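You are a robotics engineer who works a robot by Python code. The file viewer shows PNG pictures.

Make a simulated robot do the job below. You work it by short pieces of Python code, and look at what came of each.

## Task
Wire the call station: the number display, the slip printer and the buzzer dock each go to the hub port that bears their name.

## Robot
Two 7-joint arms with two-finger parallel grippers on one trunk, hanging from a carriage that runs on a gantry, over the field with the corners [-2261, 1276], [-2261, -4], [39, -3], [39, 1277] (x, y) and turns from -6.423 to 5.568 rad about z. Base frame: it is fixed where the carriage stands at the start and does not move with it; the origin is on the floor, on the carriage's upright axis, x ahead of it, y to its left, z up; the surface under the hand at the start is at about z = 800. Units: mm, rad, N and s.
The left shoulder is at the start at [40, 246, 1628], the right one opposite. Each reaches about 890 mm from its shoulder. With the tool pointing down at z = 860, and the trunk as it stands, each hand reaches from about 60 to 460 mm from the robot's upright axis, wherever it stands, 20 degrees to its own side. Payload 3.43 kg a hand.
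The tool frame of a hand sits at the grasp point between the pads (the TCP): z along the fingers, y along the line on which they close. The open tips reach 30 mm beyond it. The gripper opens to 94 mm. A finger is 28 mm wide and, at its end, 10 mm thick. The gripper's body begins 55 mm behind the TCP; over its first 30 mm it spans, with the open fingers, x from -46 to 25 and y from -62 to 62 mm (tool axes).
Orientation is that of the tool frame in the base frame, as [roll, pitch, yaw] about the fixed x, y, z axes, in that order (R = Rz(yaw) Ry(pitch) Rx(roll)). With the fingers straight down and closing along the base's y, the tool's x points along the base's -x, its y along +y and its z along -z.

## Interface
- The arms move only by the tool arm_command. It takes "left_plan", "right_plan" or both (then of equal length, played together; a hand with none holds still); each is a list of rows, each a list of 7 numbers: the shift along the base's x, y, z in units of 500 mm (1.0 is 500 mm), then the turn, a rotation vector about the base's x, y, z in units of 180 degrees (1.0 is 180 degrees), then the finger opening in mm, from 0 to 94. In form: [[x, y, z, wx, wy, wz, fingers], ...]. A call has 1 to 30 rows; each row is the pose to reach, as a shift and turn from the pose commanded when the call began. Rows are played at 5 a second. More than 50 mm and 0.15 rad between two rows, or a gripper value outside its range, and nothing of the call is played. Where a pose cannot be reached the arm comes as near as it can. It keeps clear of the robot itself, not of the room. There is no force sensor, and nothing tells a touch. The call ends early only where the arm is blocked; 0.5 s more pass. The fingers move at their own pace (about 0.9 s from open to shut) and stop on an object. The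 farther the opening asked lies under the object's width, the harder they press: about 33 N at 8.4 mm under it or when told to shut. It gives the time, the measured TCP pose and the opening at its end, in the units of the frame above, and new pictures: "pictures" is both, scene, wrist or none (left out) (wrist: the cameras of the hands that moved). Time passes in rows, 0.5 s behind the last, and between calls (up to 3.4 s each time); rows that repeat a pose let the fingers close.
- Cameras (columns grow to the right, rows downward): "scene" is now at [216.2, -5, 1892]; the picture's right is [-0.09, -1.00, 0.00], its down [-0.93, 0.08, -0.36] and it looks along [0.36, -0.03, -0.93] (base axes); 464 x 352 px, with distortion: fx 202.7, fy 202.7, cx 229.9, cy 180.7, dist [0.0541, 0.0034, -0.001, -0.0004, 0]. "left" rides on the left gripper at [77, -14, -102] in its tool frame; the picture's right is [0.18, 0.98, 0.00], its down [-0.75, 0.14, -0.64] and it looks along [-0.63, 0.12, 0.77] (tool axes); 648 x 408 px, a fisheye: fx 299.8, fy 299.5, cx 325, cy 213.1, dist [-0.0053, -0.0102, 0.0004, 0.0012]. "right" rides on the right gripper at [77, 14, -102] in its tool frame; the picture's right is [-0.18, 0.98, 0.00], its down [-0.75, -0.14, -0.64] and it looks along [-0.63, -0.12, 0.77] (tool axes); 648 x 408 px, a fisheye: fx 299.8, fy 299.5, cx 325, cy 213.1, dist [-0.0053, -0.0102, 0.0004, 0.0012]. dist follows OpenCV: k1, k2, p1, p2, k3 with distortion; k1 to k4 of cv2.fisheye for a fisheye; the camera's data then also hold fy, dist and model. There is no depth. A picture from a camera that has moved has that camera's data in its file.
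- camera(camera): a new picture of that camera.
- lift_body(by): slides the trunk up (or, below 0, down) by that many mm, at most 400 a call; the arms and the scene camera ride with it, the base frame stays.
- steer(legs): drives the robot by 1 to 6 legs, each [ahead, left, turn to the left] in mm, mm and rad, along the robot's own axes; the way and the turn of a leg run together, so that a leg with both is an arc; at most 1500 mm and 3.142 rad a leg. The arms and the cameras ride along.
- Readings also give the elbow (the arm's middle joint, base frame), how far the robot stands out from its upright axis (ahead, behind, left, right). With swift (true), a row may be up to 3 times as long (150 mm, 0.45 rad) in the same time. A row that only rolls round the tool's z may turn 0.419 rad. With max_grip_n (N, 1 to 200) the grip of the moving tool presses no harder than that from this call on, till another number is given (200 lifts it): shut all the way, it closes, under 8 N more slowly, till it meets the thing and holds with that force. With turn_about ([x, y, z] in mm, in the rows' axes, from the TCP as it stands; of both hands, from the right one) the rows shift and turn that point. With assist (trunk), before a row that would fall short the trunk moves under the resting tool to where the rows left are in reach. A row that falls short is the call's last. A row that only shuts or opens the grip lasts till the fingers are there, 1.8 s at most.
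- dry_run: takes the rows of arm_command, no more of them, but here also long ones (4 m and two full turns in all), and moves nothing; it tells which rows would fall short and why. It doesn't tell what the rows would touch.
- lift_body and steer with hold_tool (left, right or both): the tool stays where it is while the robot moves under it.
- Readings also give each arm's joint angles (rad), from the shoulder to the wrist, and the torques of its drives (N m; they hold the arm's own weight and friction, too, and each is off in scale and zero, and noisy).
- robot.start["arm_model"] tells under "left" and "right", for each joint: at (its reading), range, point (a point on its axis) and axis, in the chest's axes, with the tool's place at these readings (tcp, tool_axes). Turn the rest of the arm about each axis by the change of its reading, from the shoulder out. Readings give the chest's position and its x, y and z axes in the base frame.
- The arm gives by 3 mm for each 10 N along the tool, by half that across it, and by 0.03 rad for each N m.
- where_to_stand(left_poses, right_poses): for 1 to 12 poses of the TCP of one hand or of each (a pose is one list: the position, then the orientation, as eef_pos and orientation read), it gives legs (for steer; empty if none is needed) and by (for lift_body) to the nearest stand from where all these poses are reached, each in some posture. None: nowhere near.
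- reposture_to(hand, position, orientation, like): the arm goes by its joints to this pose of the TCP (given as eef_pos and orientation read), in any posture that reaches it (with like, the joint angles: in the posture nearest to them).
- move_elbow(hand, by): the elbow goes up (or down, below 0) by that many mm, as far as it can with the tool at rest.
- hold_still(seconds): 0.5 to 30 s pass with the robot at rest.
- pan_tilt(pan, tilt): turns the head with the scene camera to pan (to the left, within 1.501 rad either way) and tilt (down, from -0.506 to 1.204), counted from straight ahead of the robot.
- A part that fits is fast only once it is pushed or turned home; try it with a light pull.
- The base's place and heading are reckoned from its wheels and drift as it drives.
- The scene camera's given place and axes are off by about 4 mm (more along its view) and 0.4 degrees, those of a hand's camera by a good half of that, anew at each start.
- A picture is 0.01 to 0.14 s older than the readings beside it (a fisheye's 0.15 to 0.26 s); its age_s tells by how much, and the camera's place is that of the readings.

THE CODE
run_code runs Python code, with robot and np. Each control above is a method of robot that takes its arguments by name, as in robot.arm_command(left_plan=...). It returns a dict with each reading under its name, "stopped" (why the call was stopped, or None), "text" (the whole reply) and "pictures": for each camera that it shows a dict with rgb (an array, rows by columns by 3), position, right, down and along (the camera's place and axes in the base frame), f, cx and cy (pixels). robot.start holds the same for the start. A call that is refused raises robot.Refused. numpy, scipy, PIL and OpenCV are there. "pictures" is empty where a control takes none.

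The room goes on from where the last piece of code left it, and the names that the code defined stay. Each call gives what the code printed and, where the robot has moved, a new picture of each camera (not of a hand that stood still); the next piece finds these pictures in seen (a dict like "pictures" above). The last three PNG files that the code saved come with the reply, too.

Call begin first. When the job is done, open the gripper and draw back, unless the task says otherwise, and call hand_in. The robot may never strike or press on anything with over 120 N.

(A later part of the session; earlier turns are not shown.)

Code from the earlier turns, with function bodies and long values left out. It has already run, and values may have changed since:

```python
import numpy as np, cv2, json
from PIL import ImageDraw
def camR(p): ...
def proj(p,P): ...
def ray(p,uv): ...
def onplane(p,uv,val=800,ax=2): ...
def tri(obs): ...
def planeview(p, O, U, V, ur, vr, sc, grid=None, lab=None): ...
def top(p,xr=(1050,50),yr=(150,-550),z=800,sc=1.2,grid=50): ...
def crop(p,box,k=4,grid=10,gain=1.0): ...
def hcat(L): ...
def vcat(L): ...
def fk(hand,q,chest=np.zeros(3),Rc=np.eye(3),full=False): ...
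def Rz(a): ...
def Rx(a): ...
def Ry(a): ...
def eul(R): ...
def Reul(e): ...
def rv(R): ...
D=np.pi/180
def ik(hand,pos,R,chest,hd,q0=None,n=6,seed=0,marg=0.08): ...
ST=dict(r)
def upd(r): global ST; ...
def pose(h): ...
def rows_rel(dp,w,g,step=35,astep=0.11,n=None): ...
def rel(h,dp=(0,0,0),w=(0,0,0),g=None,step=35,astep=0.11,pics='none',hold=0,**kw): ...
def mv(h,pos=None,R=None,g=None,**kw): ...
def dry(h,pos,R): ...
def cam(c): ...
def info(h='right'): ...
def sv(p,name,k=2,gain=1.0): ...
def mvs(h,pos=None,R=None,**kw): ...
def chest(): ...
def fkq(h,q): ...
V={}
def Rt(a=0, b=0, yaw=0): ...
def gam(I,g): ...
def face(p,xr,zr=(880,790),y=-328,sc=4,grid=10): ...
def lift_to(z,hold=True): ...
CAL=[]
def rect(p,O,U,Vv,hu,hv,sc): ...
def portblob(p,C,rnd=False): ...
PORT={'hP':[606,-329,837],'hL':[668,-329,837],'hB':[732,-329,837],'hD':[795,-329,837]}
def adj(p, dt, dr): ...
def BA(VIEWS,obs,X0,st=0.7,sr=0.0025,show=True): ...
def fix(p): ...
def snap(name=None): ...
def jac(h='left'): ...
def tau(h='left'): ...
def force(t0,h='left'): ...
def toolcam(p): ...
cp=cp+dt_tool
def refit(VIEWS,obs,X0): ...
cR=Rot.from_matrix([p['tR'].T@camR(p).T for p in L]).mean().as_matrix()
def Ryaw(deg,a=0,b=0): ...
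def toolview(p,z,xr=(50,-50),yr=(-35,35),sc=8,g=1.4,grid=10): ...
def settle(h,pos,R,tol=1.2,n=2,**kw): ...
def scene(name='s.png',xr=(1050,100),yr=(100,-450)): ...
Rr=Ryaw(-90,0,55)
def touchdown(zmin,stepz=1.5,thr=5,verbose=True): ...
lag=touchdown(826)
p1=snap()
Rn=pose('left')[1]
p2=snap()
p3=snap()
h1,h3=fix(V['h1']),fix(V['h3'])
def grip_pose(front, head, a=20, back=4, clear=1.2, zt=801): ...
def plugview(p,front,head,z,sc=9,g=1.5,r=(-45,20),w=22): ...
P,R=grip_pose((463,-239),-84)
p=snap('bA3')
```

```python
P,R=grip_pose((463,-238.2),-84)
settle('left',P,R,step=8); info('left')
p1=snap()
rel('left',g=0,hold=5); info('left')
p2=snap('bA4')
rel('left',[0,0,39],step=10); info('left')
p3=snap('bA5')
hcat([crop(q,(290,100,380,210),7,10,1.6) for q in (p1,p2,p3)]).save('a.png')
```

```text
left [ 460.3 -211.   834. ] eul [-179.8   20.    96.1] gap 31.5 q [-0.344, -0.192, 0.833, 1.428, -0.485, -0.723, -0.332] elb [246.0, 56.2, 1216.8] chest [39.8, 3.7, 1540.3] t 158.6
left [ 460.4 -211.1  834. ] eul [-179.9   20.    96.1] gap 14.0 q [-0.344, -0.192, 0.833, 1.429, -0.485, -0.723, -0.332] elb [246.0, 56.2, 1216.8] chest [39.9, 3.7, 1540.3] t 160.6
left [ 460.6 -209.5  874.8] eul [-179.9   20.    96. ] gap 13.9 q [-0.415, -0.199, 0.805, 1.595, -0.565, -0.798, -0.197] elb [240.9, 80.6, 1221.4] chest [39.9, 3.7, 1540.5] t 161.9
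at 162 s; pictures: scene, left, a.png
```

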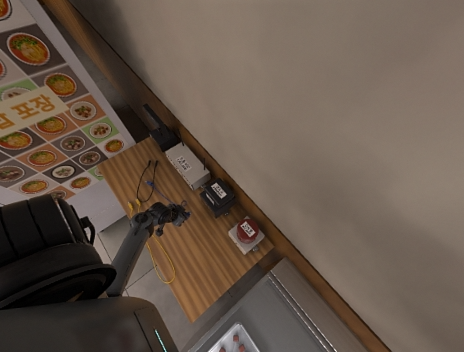

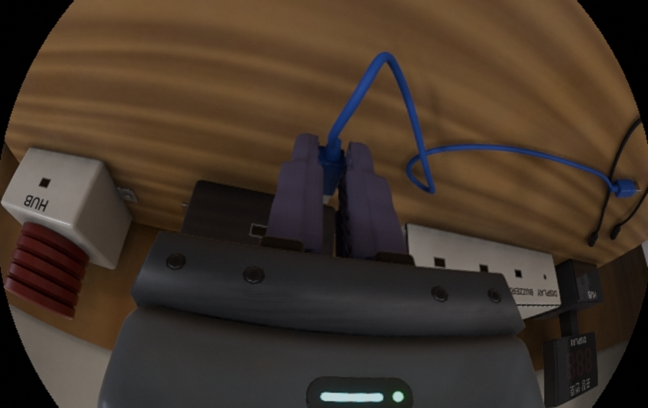

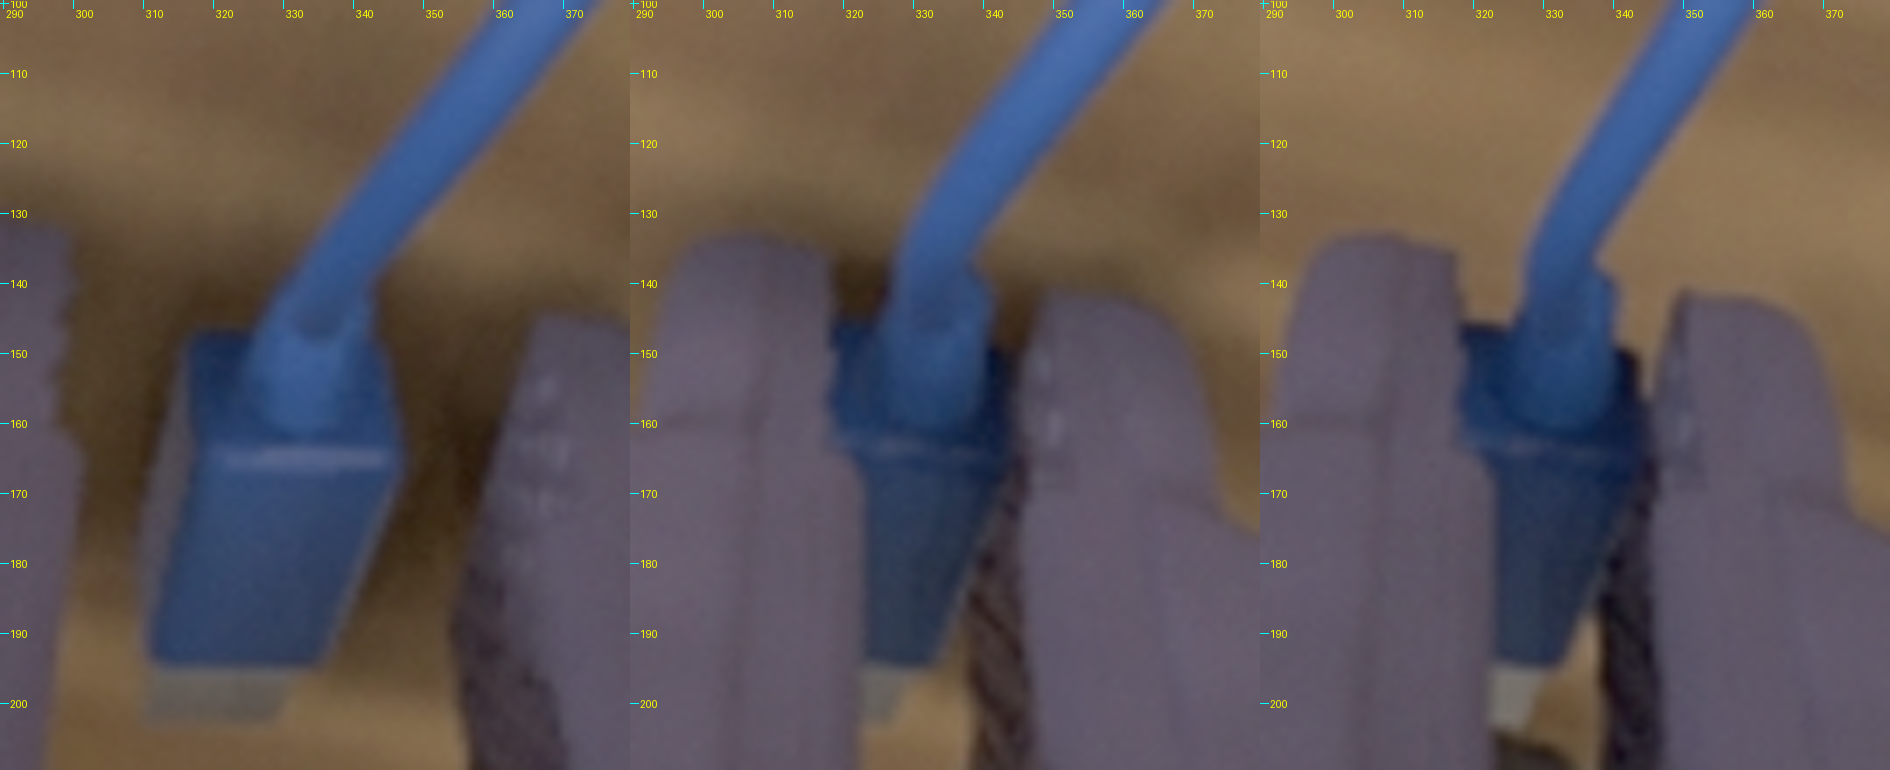

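```python
def box(l0,l1,w,h): 
    return np.array([[l,a*w/2,b*h/2] for l in (l0,l1) for a,b in ((-1,-1),(1,-1),(1,1),(-1,1))])
EDG=[(0,1),(1,2),(2,3),(3,0),(4,5),(5,6),(6,7),(7,4),(0,4),(1,5),(2,6),(3,7)]
# plug frame: x toward the nose, origin at the body's front face centre, z up
PL_sq=[box(-27,0,14,12),box(0,10.3,11.6,8)]
def drawpts(I,box_,k,uvs,edges,col):
    Dd=ImageDraw.Draw(I); q=(uvs-np.array(box_[:2])+.5)*k
    for a,b in edges: Dd.line([tuple(q[a]),tuple(q[b])],fill=col)
def overlay(p,bx,k,plug=None,port=None,model=None,gain=1.6,rnd=False):
    I=crop(p,bx,k,10,gain)
    if plug is not None:
        t,R=plug
        for B in (model or PL_sq):
            n=len(B)//2; E=[(i,(i+1)%n) for i in range(n)]+[(n+i,n+(i+1)%n) for i in range(n)]+[(i,n+i) for i in range(0,n,max(1,n//4))]
            drawpts(I,bx,k,proj(toolcam(p),B@R.T+t),E,(255,255,0))
    if port is not None:
        if rnd: C=np.array(port)+np.array([[3.4*np.cos(a),0,3.4*np.sin(a)] for a in np.arange(16)*np.pi/8])
        else: C=np.array(port)+np.array([[a*6.75,0,b*4.75] for a,b in ((-1,-1),(1,-1),(1,1),(-1,1))])
        drawpts(I,bx,k,proj(p,C),[(i,(i+1)%len(C)) for i in range(len(C))],(255,0,0))
    return I
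def plug_in_tool(a,ahead,below,side=0,pitch=0):
    Rw=Ryaw(0,a); t=Rw.T@np.array([ahead,side,-below]); return t,Rw.T@Ry(pitch*D)
Rw=Ryaw(0,20); tcm=toolcam(p2); o=Rw@cp
for uv,dz in (((326,194.5),6),((324,203),4),((332,164),6)):
    r_=Rw@ray(tcm,uv); print(o+r_*(-27+dz-o[2])/r_[2])
PG=plug_in_tool(20,27.3,27.0)
hcat([overlay(p2,(290,120,380,220),8,PG),overlay(p3,(290,120,380,220),8,PG)]).save('a.png')
pv=fix(V['p1']); c0=proj(V['p1'],[433.5,-328,838.3])
print(tri([(pv,c0),(h1,(57.5,221.7)),(h3,(57.3,165)),(fix(CAL[0]),(41,168)),(fix(V['d1']),(543.5,240))]))
```

```text
[ 29.399   2.886 -21.   ]
[ 41.591   3.734 -23.   ]
[  2.655   1.024 -21.   ]
(array([ 433.261, -326.961,  839.901]), [array([ 0.5, -0.7]), array([0.1, 0.8]), array([0.7, 0.3]), array([-1.1, -0.9]), array([-0.3,  0.3])])
at 162 s; pictures: a.png
```

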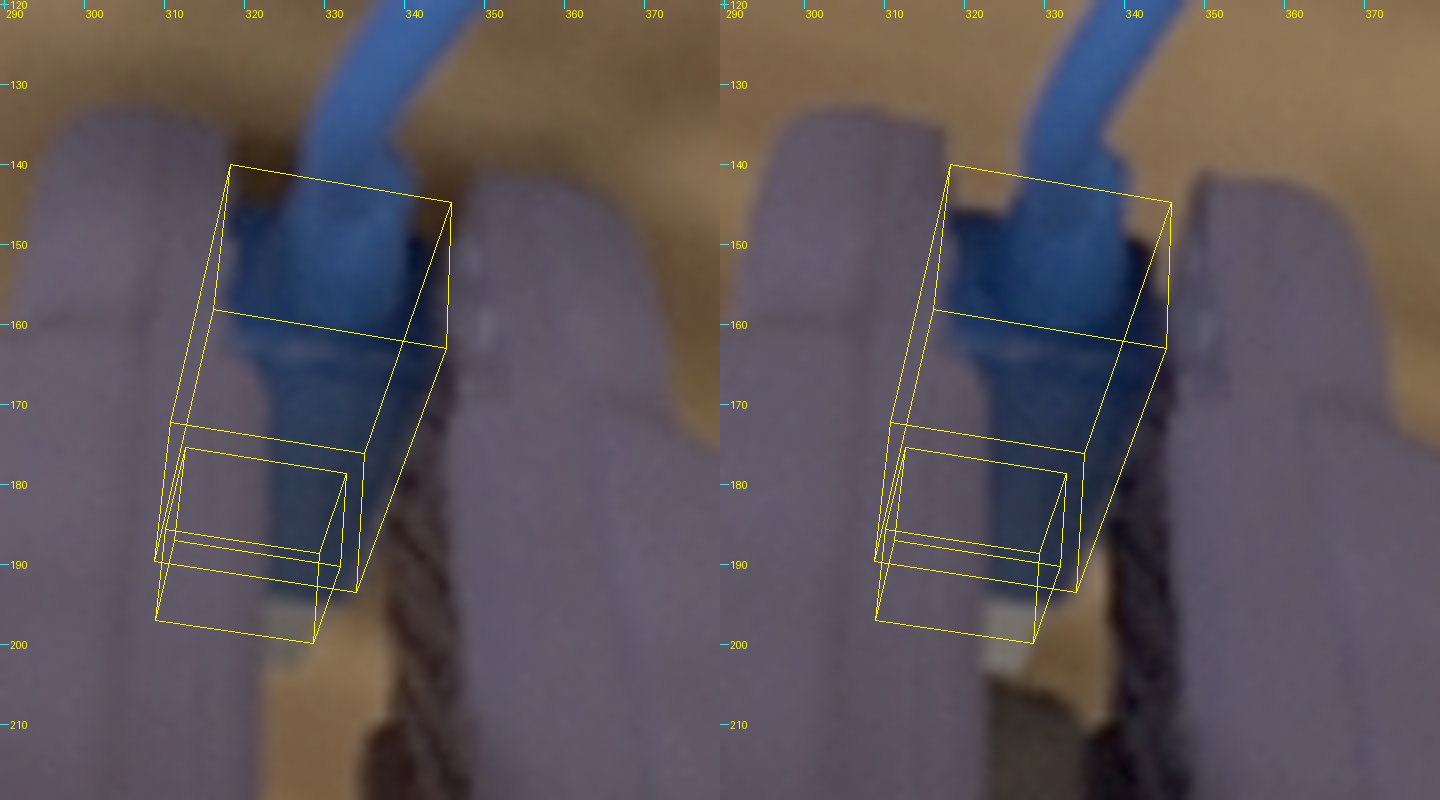

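```python
PORT['pr']=np.array([433.3,-326.8,839.8]); PORT['dk']=np.array([208.5,-326,839.8])
PL_sq=[box(-27,0,14,12),box(0,12,11.6,7.4)]
PG=plug_in_tool(20,29.3,26.7,-0.6)
HEAD=-90.2
def tcp_for(port,gap,PG,R,nose=12):
    t,Rp=PG; tip=R@(t+Rp@np.array([nose,0,0]))
    return np.array(port)+np.array([0,gap,0])-tip
R=Ryaw(HEAD,20)
P=tcp_for(PORT['pr'],25,PG,R); print(P)
mvs('left',P,R,step=15,hold=1); info('left')
settle('left',tcp_for(PORT['pr'],8,PG,R),R,step=6); info('left')
p=snap()
hcat([overlay(p,(285,140,365,230),10,PG,PORT['pr']),overlay(p,(285,140,365,230),10)]).save('a.png')
```

```text
[ 434.044 -260.502  866.5  ]
left [ 432.8 -262.3  865.6] eul [180.   20.2  89.6] gap 13.9 q [-0.354, -0.161, 0.677, 1.534, -0.471, -0.817, -0.274] elb [249.2, 56.1, 1214.2] chest [39.9, 3.7, 1540.5] t 163.3
left [ 434.4 -277.8  867.8] eul [179.9  20.2  89.6] gap 13.9 q [-0.325, -0.148, 0.663, 1.524, -0.456, -0.836, -0.269] elb [254.6, 46.9, 1212.0] chest [39.8, 3.8, 1540.5] t 165.4
at 165 s; pictures: scene, left, a.png
```

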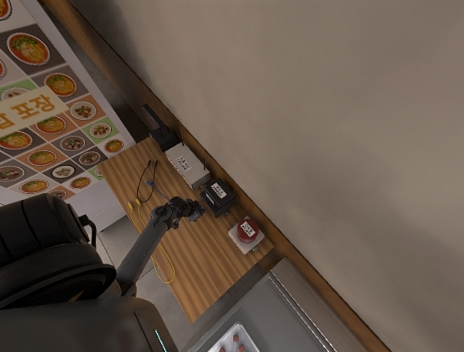

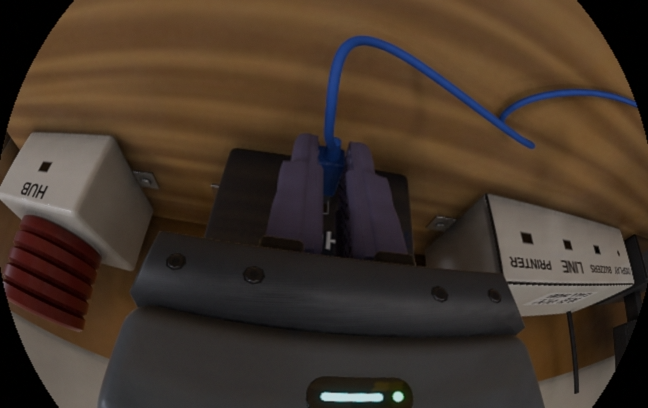

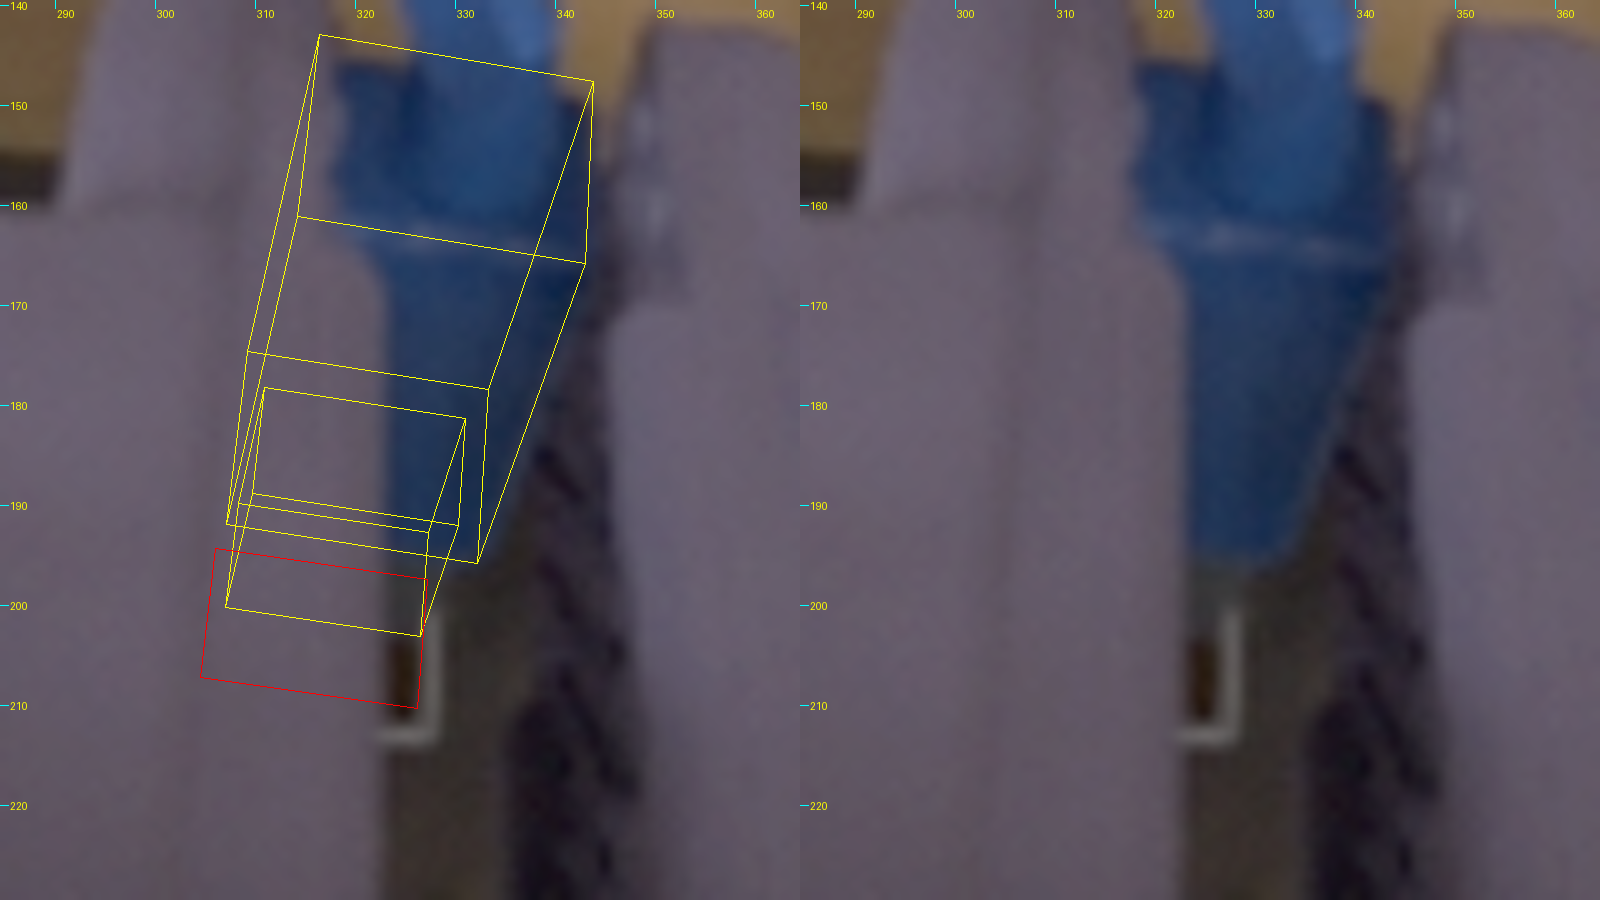

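```python
def tool_from_cam(p):
    Rt_=camR(p).T@cR.T; return p['position']-Rt_@cp,Rt_
def tip_world(p,PG,nose=12):
    t,R=tool_from_cam(p); return t+R@(PG[0]+PG[1]@np.array([nose,0,0]))
def offs(p,uv,port,PG,corner=(6.95,5.25),nose=12):
    C=onplane(p,uv,port[1],1)-np.array([corner[0],0,corner[1]])
    e=C-tip_world(p,PG,nose); return C,e
C,e=offs(p,(327.6,213.2),PORT['pr'],PG); print(C,e, tool_from_cam(p)[0],eul(tool_from_cam(p)[1])/D)
rel('left',[e[0],-4,e[2]],hold=2); info('left')
p=snap()
hcat([overlay(p,(305,180,345,225),20,PG,C),overlay(p,(305,180,345,225),20)]).save('a.png')
```

```text
[ 434.015 -326.8    841.12 ] [ 1.1   -8.355  0.325] [ 433.677 -277.031  867.318] [179.936  20.25   89.719]
left [ 435.5 -280.5  865.5] eul [179.9  20.2  89.6] gap 13.9 q [-0.316, -0.141, 0.661, 1.511, -0.452, -0.838, -0.271] elb [254.0, 42.2, 1213.1] chest [39.8, 3.8, 1540.5] t 166.1
at 166 s; pictures: scene, left, a.png
```

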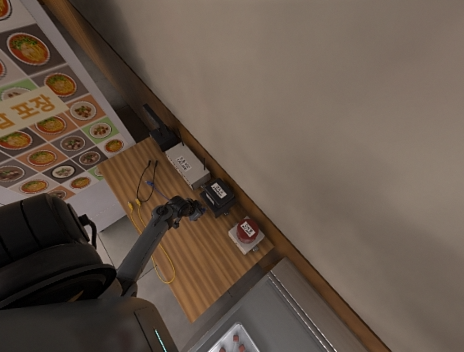

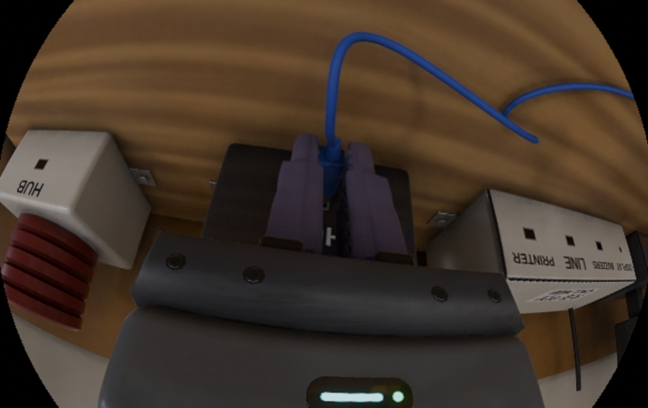

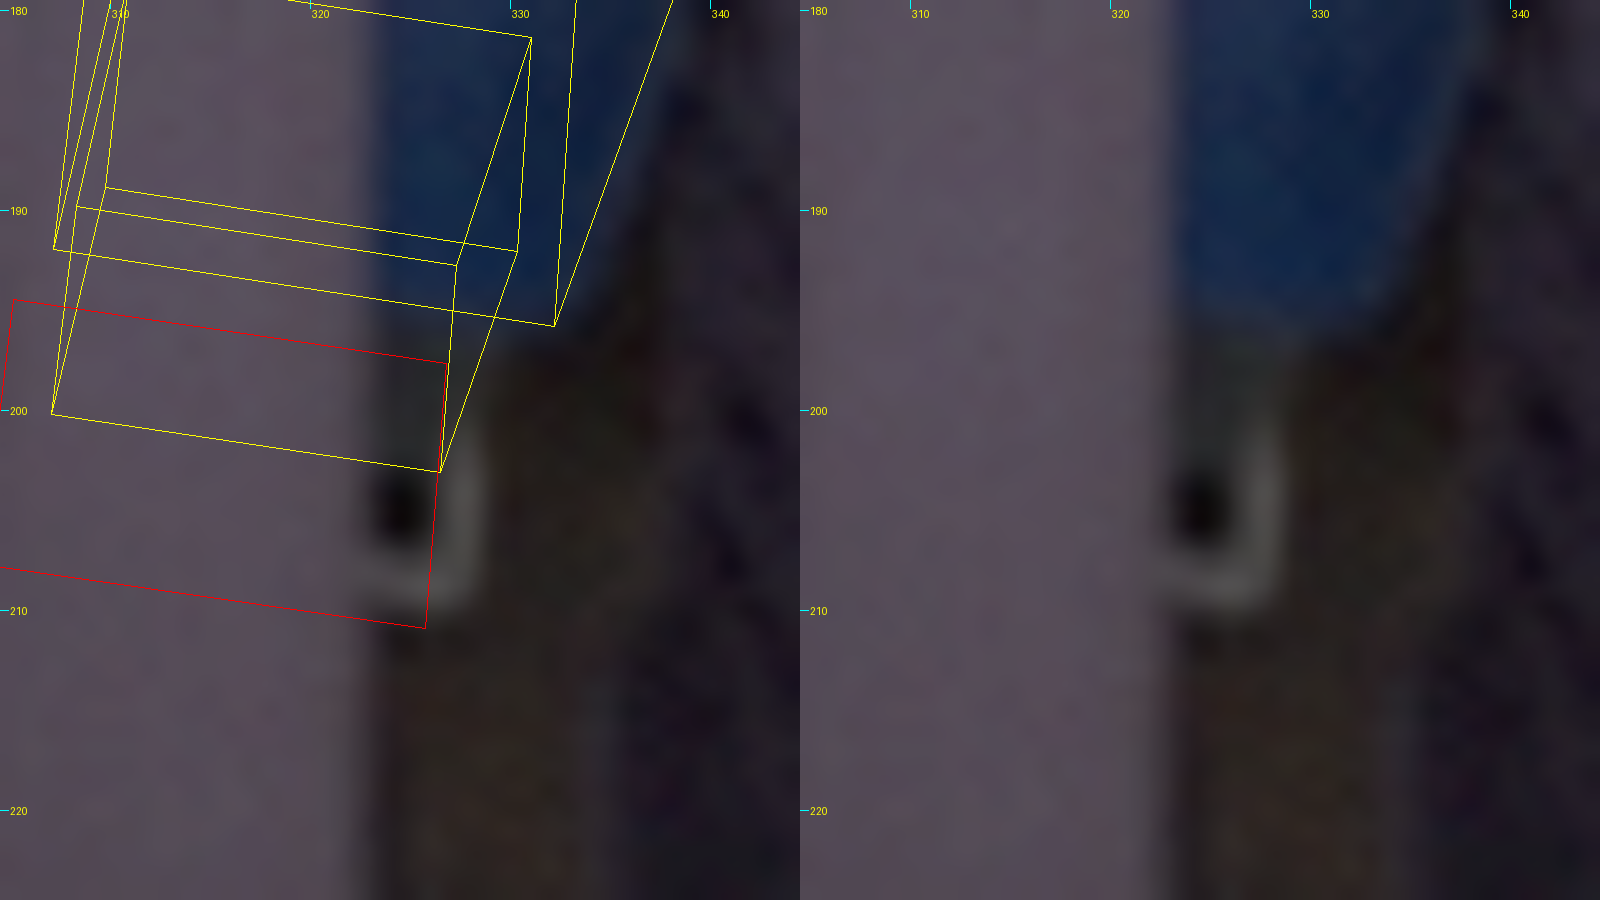

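```python
TC=toolcam(p)
def offs2(uv,gap,PG,R,corner=(6.95,5.25),nose=12):
    tip=R@(PG[0]+PG[1]@np.array([nose,0,0])); o=R@cp; r_=R@ray(TC,uv)
    X=o+r_*((tip[1]-gap)-o[1])/r_[1]
    return X-np.array([corner[0],0,corner[1]])-tip
print(offs2((327.6,213.2),8,PG,R),offs2((327.2,209.0),4,PG,R))
def push(dist,stp=1.5,fmax=12,t0=None,dirv=(0,-1,0)):
    dirv=np.array(dirv,float); n=int(round(dist/stp)); p0=pose('left')[0]
    for i in range(n):
        rel('left',dirv*stp,hold=1)
        if t0 is None: t0=tau()
        F=force(t0); print('%.1f'%((i+1)*stp),ST['left_eef_pos'],'moved %.1f'%((pose('left')[0]-p0)@dirv),np.round(F,1))
        if F@dirv>fmax: break
    return t0,(i+1)*stp
e=offs2((327.2,209.0),4,PG,R)
rel('left',[e[0],0,e[2]],hold=1)
t0,dd=push(10.5,fmax=7)
p=snap()
hcat([overlay(p,(305,180,345,225),20,PG),overlay(p,(305,180,345,225),20)]).save('a.png')
```

```text
[ 1.062 -8.     0.499] [ 0.065 -4.    -0.005]
1.5 [435.4, -282.9, 865.8] moved 2.0 [0. 0. 0.]
3.0 [435.7, -284.8, 866.8] moved 3.9 [-1.   0.4  1.1]
4.5 [434.5, -286.5, 867.2] moved 5.6 [ 0.6 -1.5 -0.5]
6.0 [435.3, -285.6, 866.3] moved 4.7 [ 2.6 -4.8 -5.5]
7.5 [435.3, -285.8, 866.4] moved 4.9 [ 2.5 -5.  -3.3]
9.0 [435.6, -287.1, 866.6] moved 6.2 [ 2.7 -6.2 -3.6]
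10.5 [434.5, -290.8, 866.7] moved 9.9 [ 3.2 -5.7 -3.5]
at 170 s; pictures: scene, left, a.png
```

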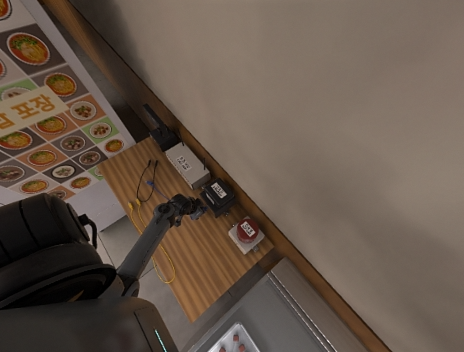

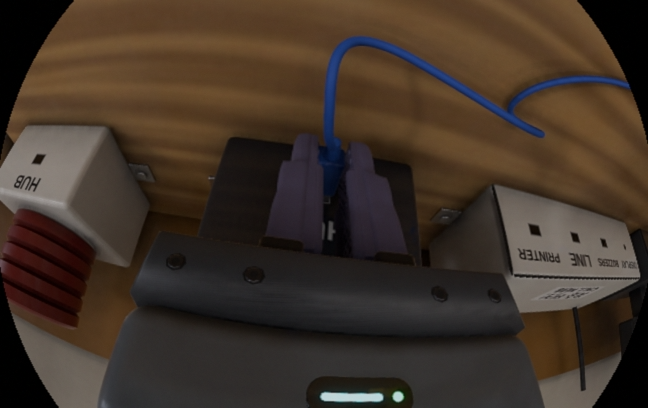

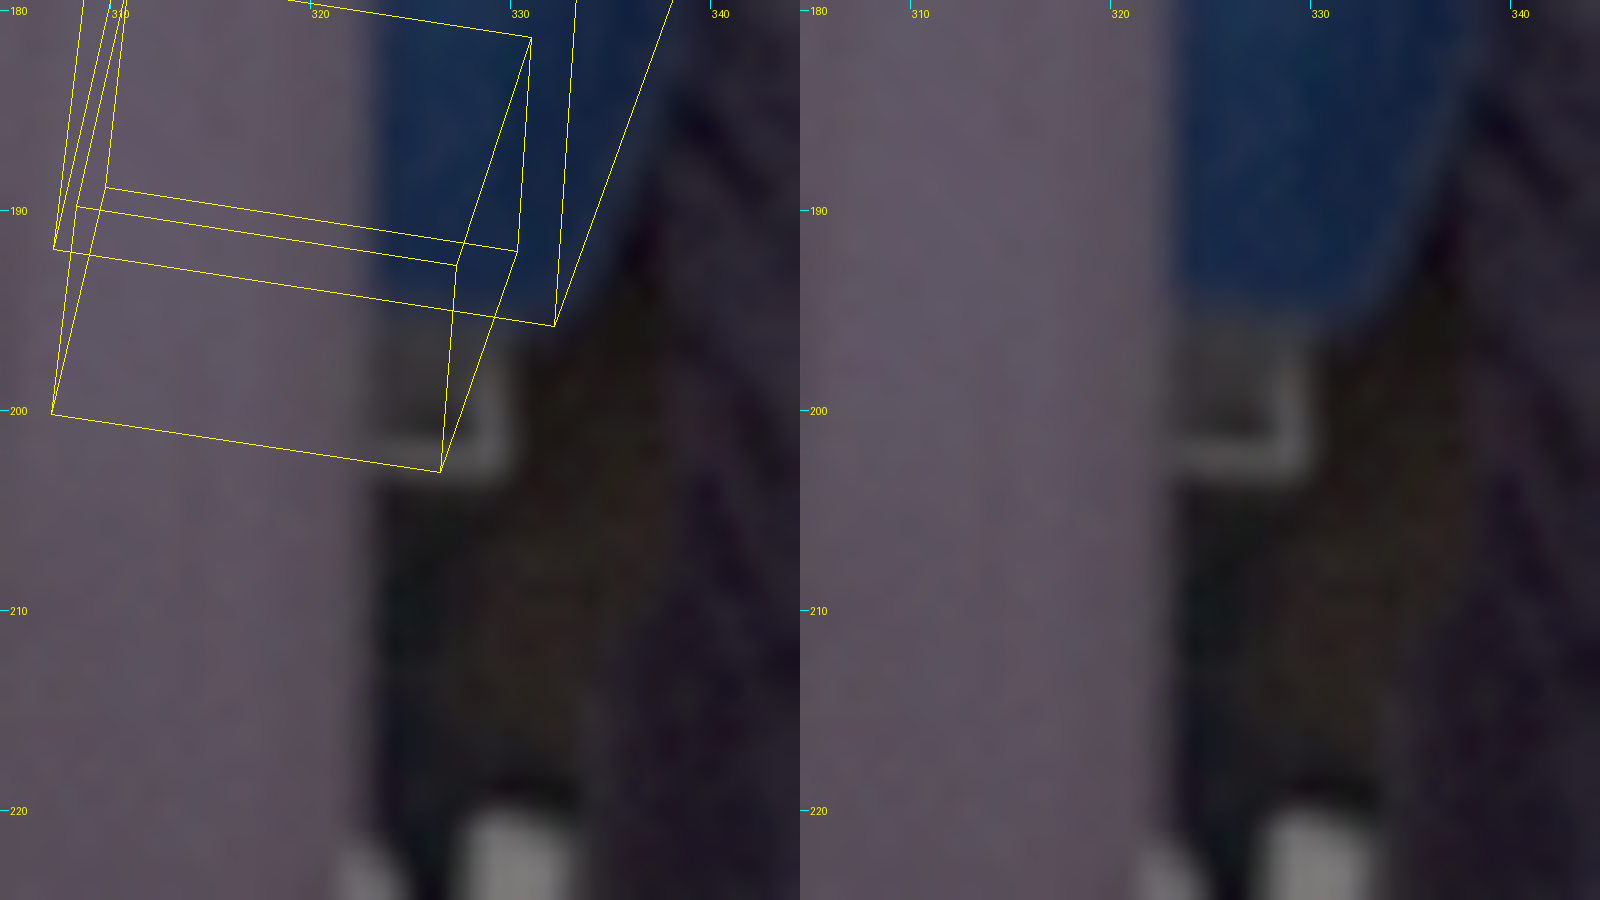

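```python
t0,dd=push(15,fmax=24,t0=t0)
p=snap()
hcat([overlay(p,(305,180,345,225),20,PG),overlay(p,(305,180,345,225),20,gain=2.2)]).save('a.png')
```

```text
1.5 [434.5, -290.9, 866.8] moved 0.1 [ 2.4 -6.2 -2.9]
3.0 [436.5, -289.8, 866.6] moved -1.0 [ 3.2 -7.4 -3.6]
4.5 [436.4, -290.2, 866.7] moved -0.6 [ 2.4 -9.2 -4.3]
6.0 [436.2, -292.5, 867.7] moved 1.7 [  2.4 -11.2  -4.5]
7.5 [436.1, -293.0, 867.6] moved 2.2 [  1.9 -12.4  -6.9]
9.0 [434.3, -294.3, 866.9] moved 3.5 [  4.  -12.8 -11. ]
10.5 [435.3, -295.9, 864.9] moved 5.1 [  3.6 -13.   -9.8]
12.0 [435.2, -296.0, 865.1] moved 5.2 [  2.1 -14.2  -5.7]
13.5 [435.3, -296.0, 865.0] moved 5.2 [  4.  -16.4 -10.3]
15.0 [435.2, -296.2, 865.2] moved 5.4 [  3.6 -19.4  -9.2]
at 176 s; pictures: scene, left, a.png
```

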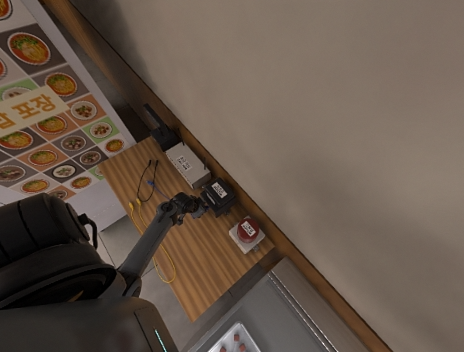

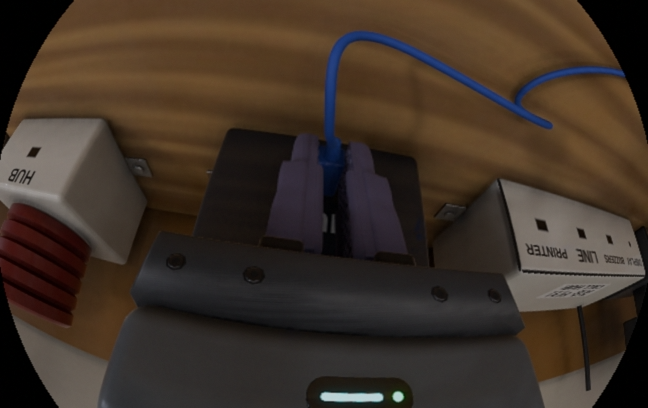

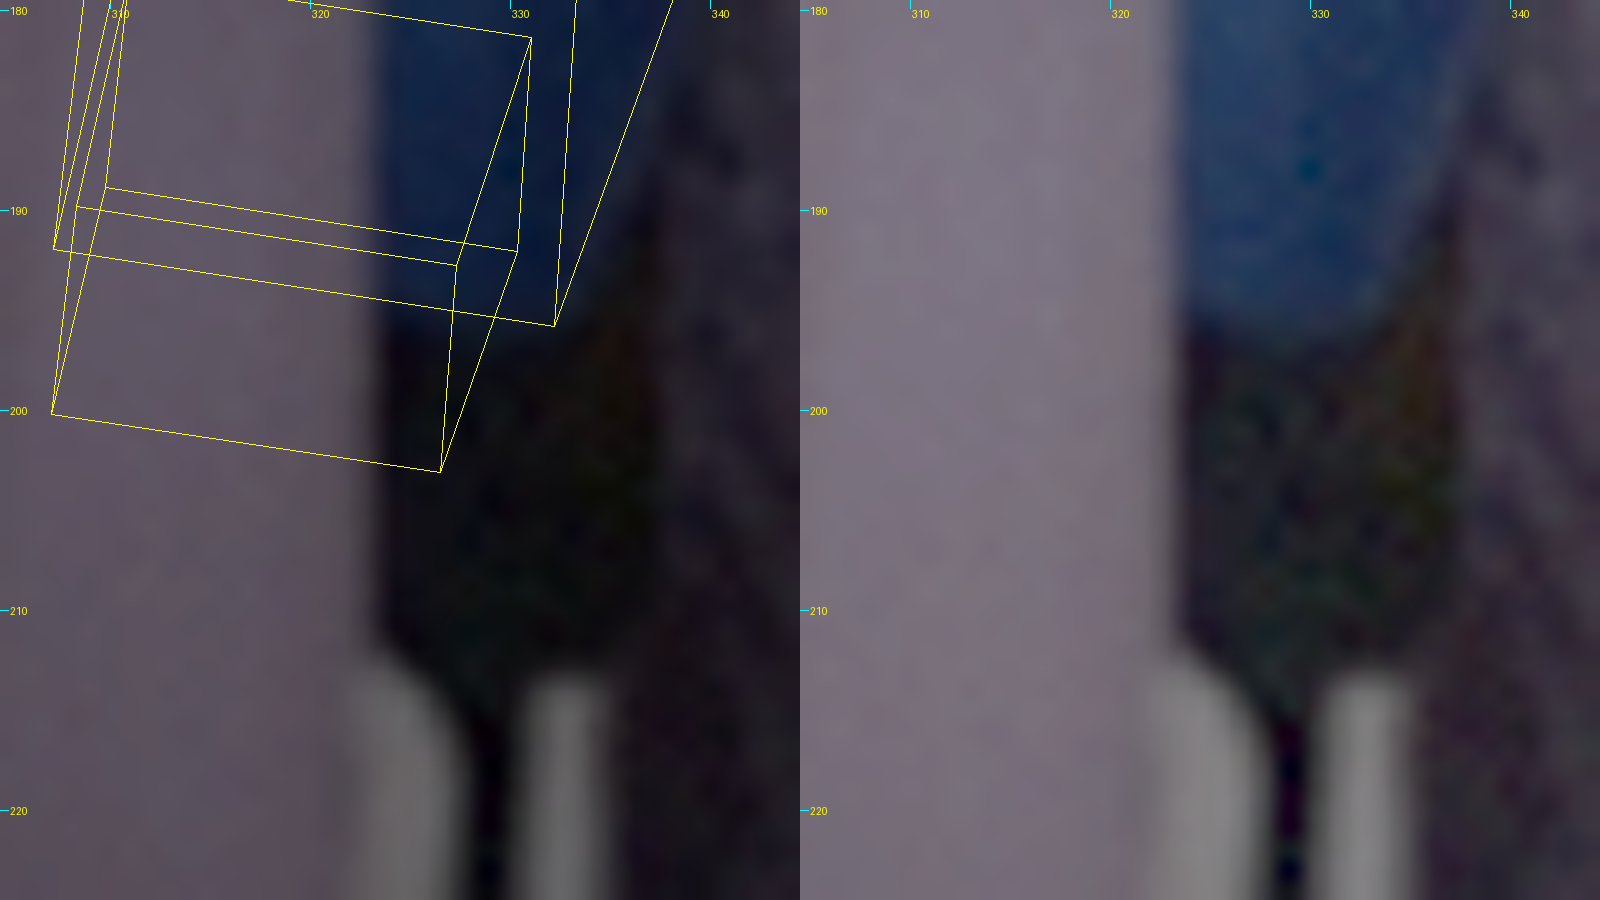

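```python
t0,dd=push(3,fmax=26,t0=t0)
def relax(target,n=4):
    rel('left',target,step=3,hold=1); print('relaxed',ST['left_eef_pos'],np.round(force(t0),1))
relax([0,12,0])
pa=snap()
relax([0,3,0])
relax([0,1.5,0])
pb=snap()
hcat([overlay(q,(305,180,345,225),20,gain=2.2) for q in (pa,pb)]).save('a.png')
```

```text
1.5 [435.2, -296.3, 865.3] moved 0.1 [  3.5 -21.1  -9.4]
3.0 [435.2, -296.4, 865.3] moved 0.2 [  2.7 -21.7  -8.8]
relaxed [435.2, -296.0, 864.9] [ 2.5 -5.4 -3.9]
relaxed [435.2, -295.9, 864.8] [ 2.6  0.5 -0.8]
relaxed [435.2, -295.8, 864.7] [1.8 3.1 0.3]
at 179 s; pictures: scene, a.png
```

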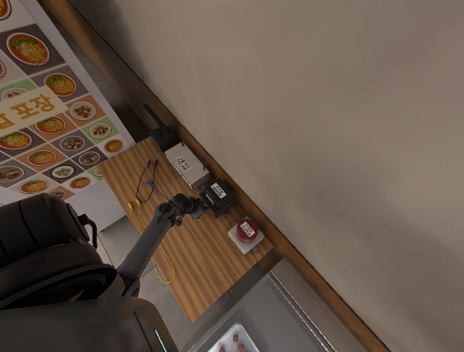

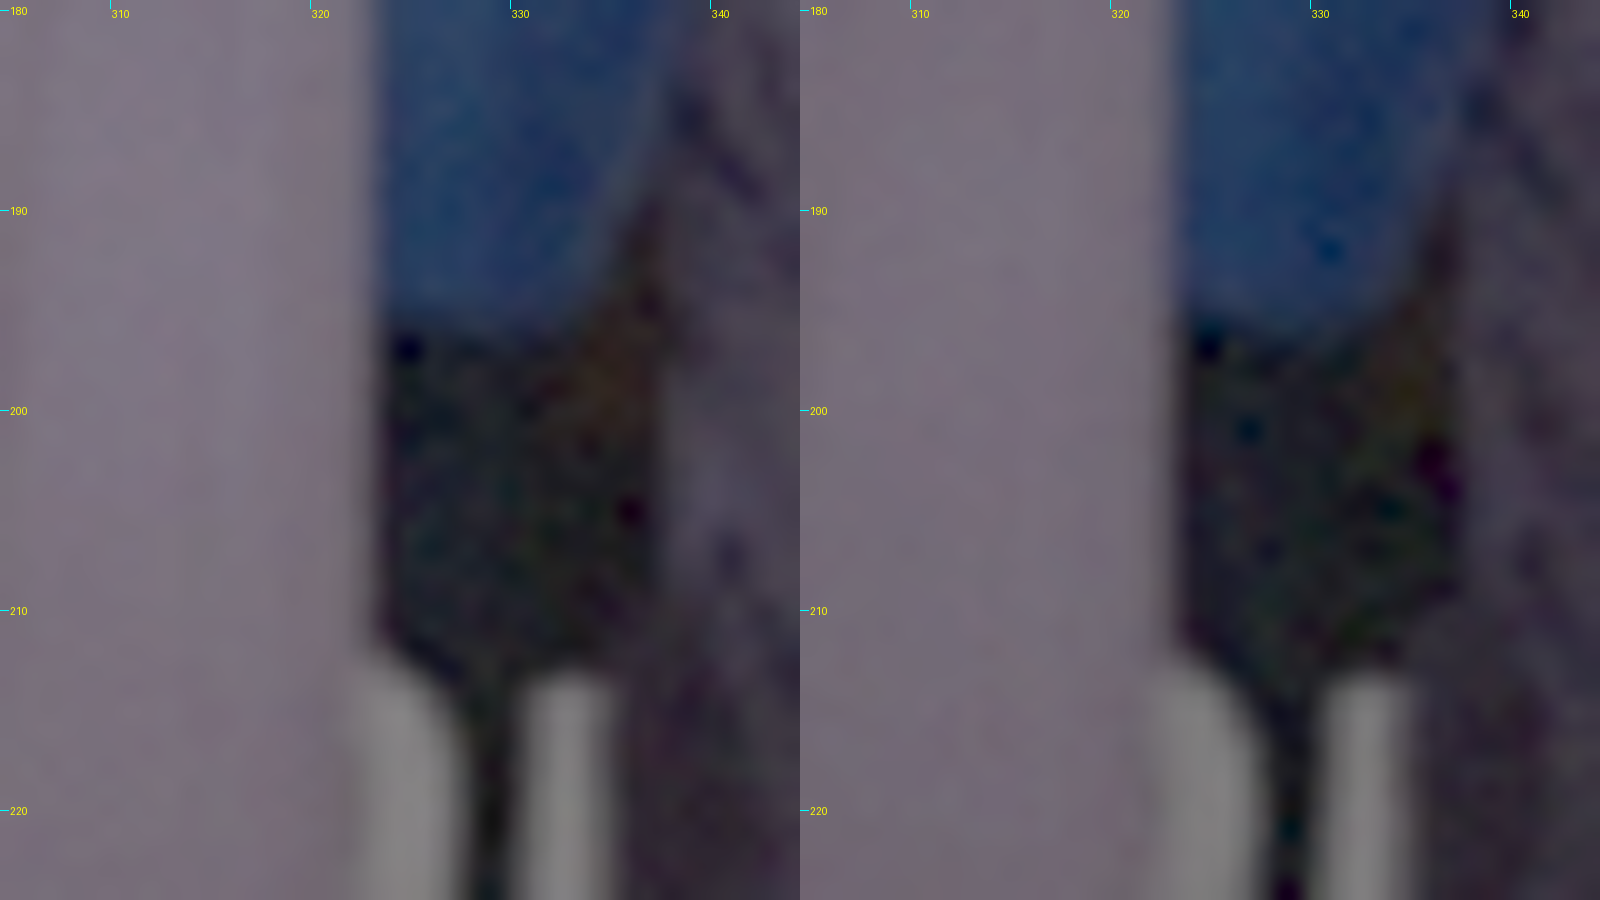

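```python
relax([0,-3.5,0])
rel('left',g=36,hold=4)
rel('left',[0,6,45],step=10); info('left')
mvs('left',[480,-285,900],Ryaw(-135,5),g=70); info('left')
p=snap('chk_pr'); sv(p,'a.png',gain=1.6)
```

```text
relaxed [435.2, -295.8, 864.8] [ 2.  -1.9 -0.4]
left [ 436.1 -291.1  911.7] eul [-180.    20.    89.7] gap 36.0 q [-0.314, -0.183, 0.702, 1.669, -0.539, -0.97, -0.213] elb [245.1, 45.4, 1212.3] chest [38.8, 4.8, 1539.6] t 182.4
left [ 479.5 -285.   899.9] eul [180.    5.   45.2] gap 69.8 q [-0.218, 0.145, 0.597, 1.435, -0.918, -1.157, -0.466] elb [353.6, 10.1, 1211.1] chest [38.7, 4.8, 1539.6] t 184.4
at 184 s; pictures: scene, left, a.png
```

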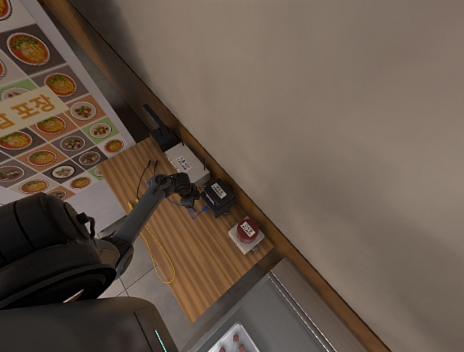

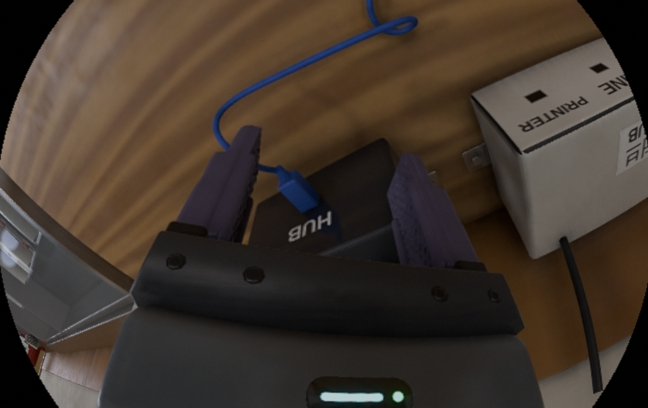

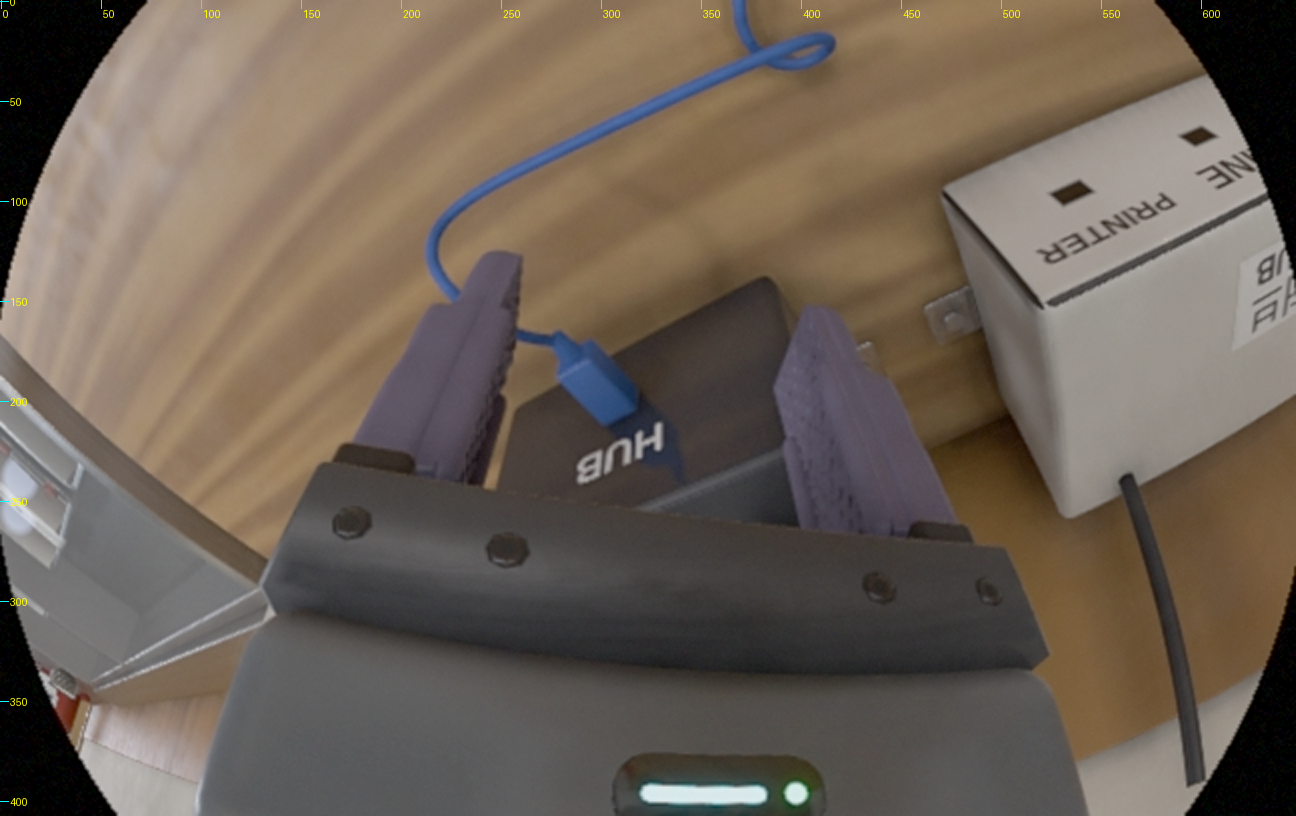

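```python
mvs('left',[580,-220,915],Ryaw(-80,0),g=36); 
lift_to(1400); info('left')
mvs('left',[740,-175,885],Ryaw(-20)); 
mvs('left',[758,-166,868],Ryaw(25),hold=1); info('left')
p=snap('bB1')
hcat([toolview(p,ST['left_eef_pos'][2]-815),gam(top(p,(810,710),(-120,-210),z=815,sc=8,grid=10),1.5)]).save('a.png')
```

```text
lift short 1429.6 1400
left [ 580.3 -220.   915. ] eul [179.6   0.2  99.8] gap 35.7 q [0.099, -0.131, 1.321, 1.784, -0.897, -1.735, -0.257] elb [272.1, -78.2, 1093.4] chest [39.3, 4.3, 1429.6] t 189.0
left [ 758.2 -167.7  865.9] eul [-180.     0.3 -155. ] gap 35.7 q [0.084, 0.297, 1.285, 1.182, 0.026, -1.485, 0.688] elb [414.1, -76.6, 1116.4] chest [39.4, 4.3, 1429.6] t 193.5
at 194 s; pictures: scene, right, left, a.png
```

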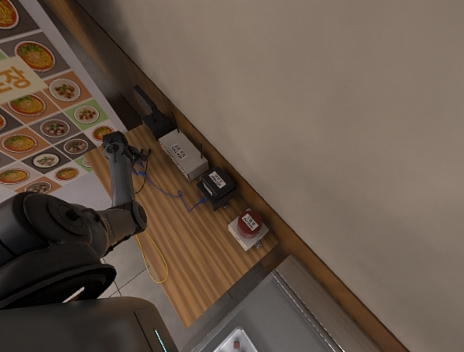

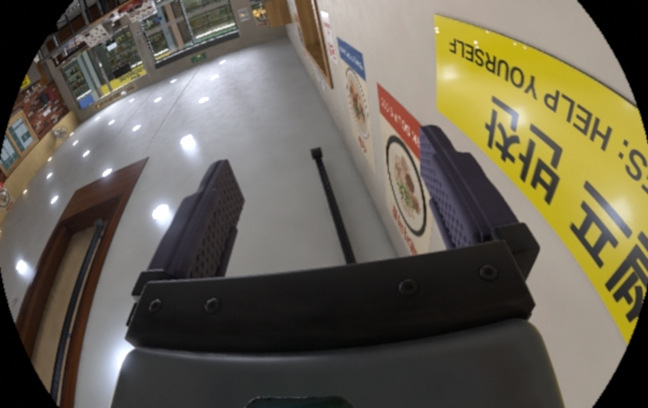

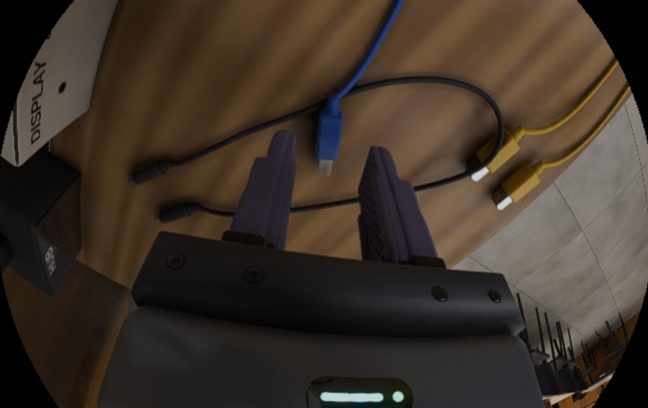

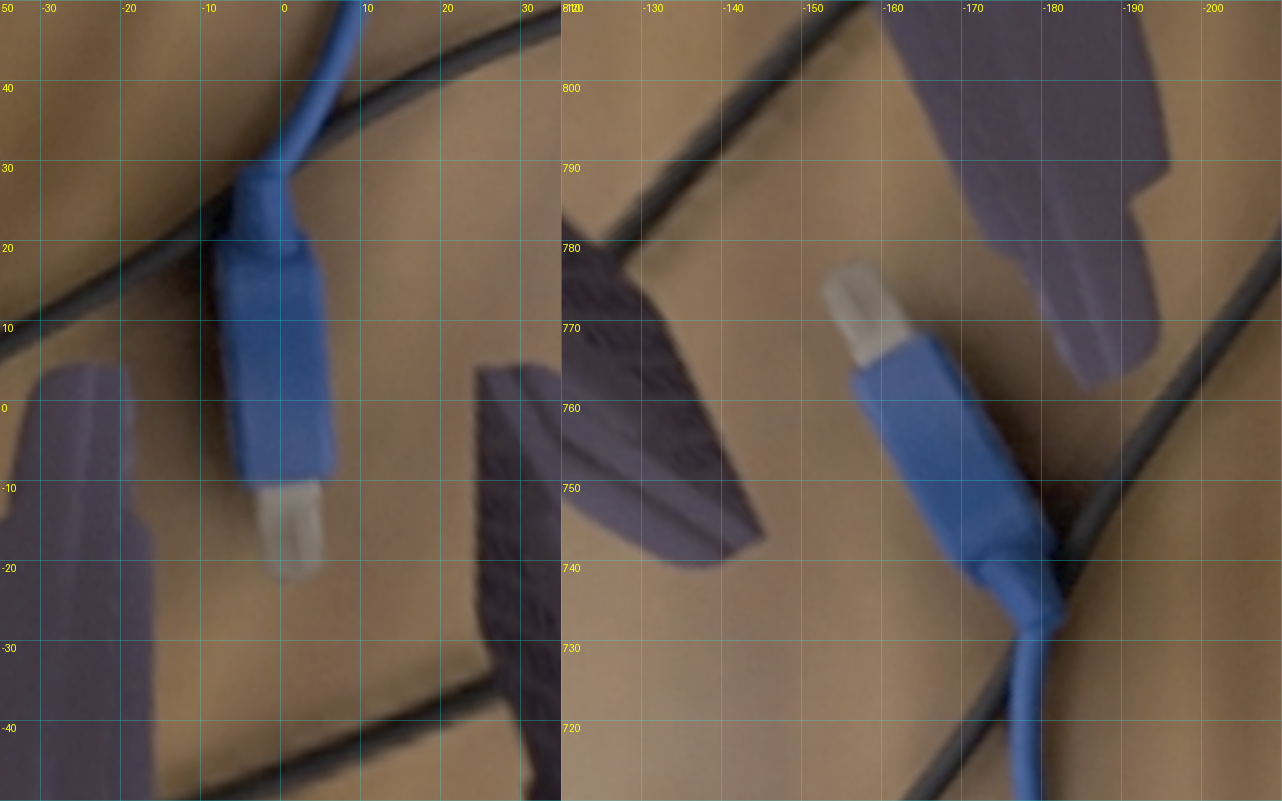

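```python
settle('left',np.array([755.5,-168.0,839.7]),Ryaw(29.5),step=10); info('left')
p1=snap()
rel('left',g=0,hold=5); info('left')
rel('left',[0,0,50],step=12)
p2=snap()
mvs('left',[715,-215,895],Ryaw(-40),step=15,astep=0.09)
mvs('left',[690,-245,875],Ryaw(-90),step=15,astep=0.09); info('left')
p3=snap()
print(dry('left',[665,-245,838],Rr))
hcat([toolview(q,24,sc=6) for q in (p1,p2)]).save('a.png')
```

```text
left [ 755.1 -168.6  840.9] eul [-179.8   -0.1 -150.9] gap 35.7 q [0.099, 0.307, 1.288, 1.094, 0.061, -1.415, 0.723] elb [414.3, -75.5, 1116.1] chest [39.2, 4.3, 1429.6] t 194.5
left [ 756.3 -168.1  842.2] eul [-179.8   -0.1 -150.9] gap 11.8 q [0.099, 0.307, 1.288, 1.089, 0.061, -1.412, 0.723] elb [417.3, -75.8, 1118.5] chest [39.4, 4.3, 1429.6] t 196.4
left [ 690.9 -246.1  875.8] eul [180.   0.  90.] gap 11.8 q [0.059, 0.267, 1.176, 1.262, -0.85, -1.51, -0.339] elb [402.9, -68.2, 1113.3] chest [40.0, 4.1, 1430.7] t 203.3
every row is in reach
at 203 s; pictures: scene, left, a.png
```

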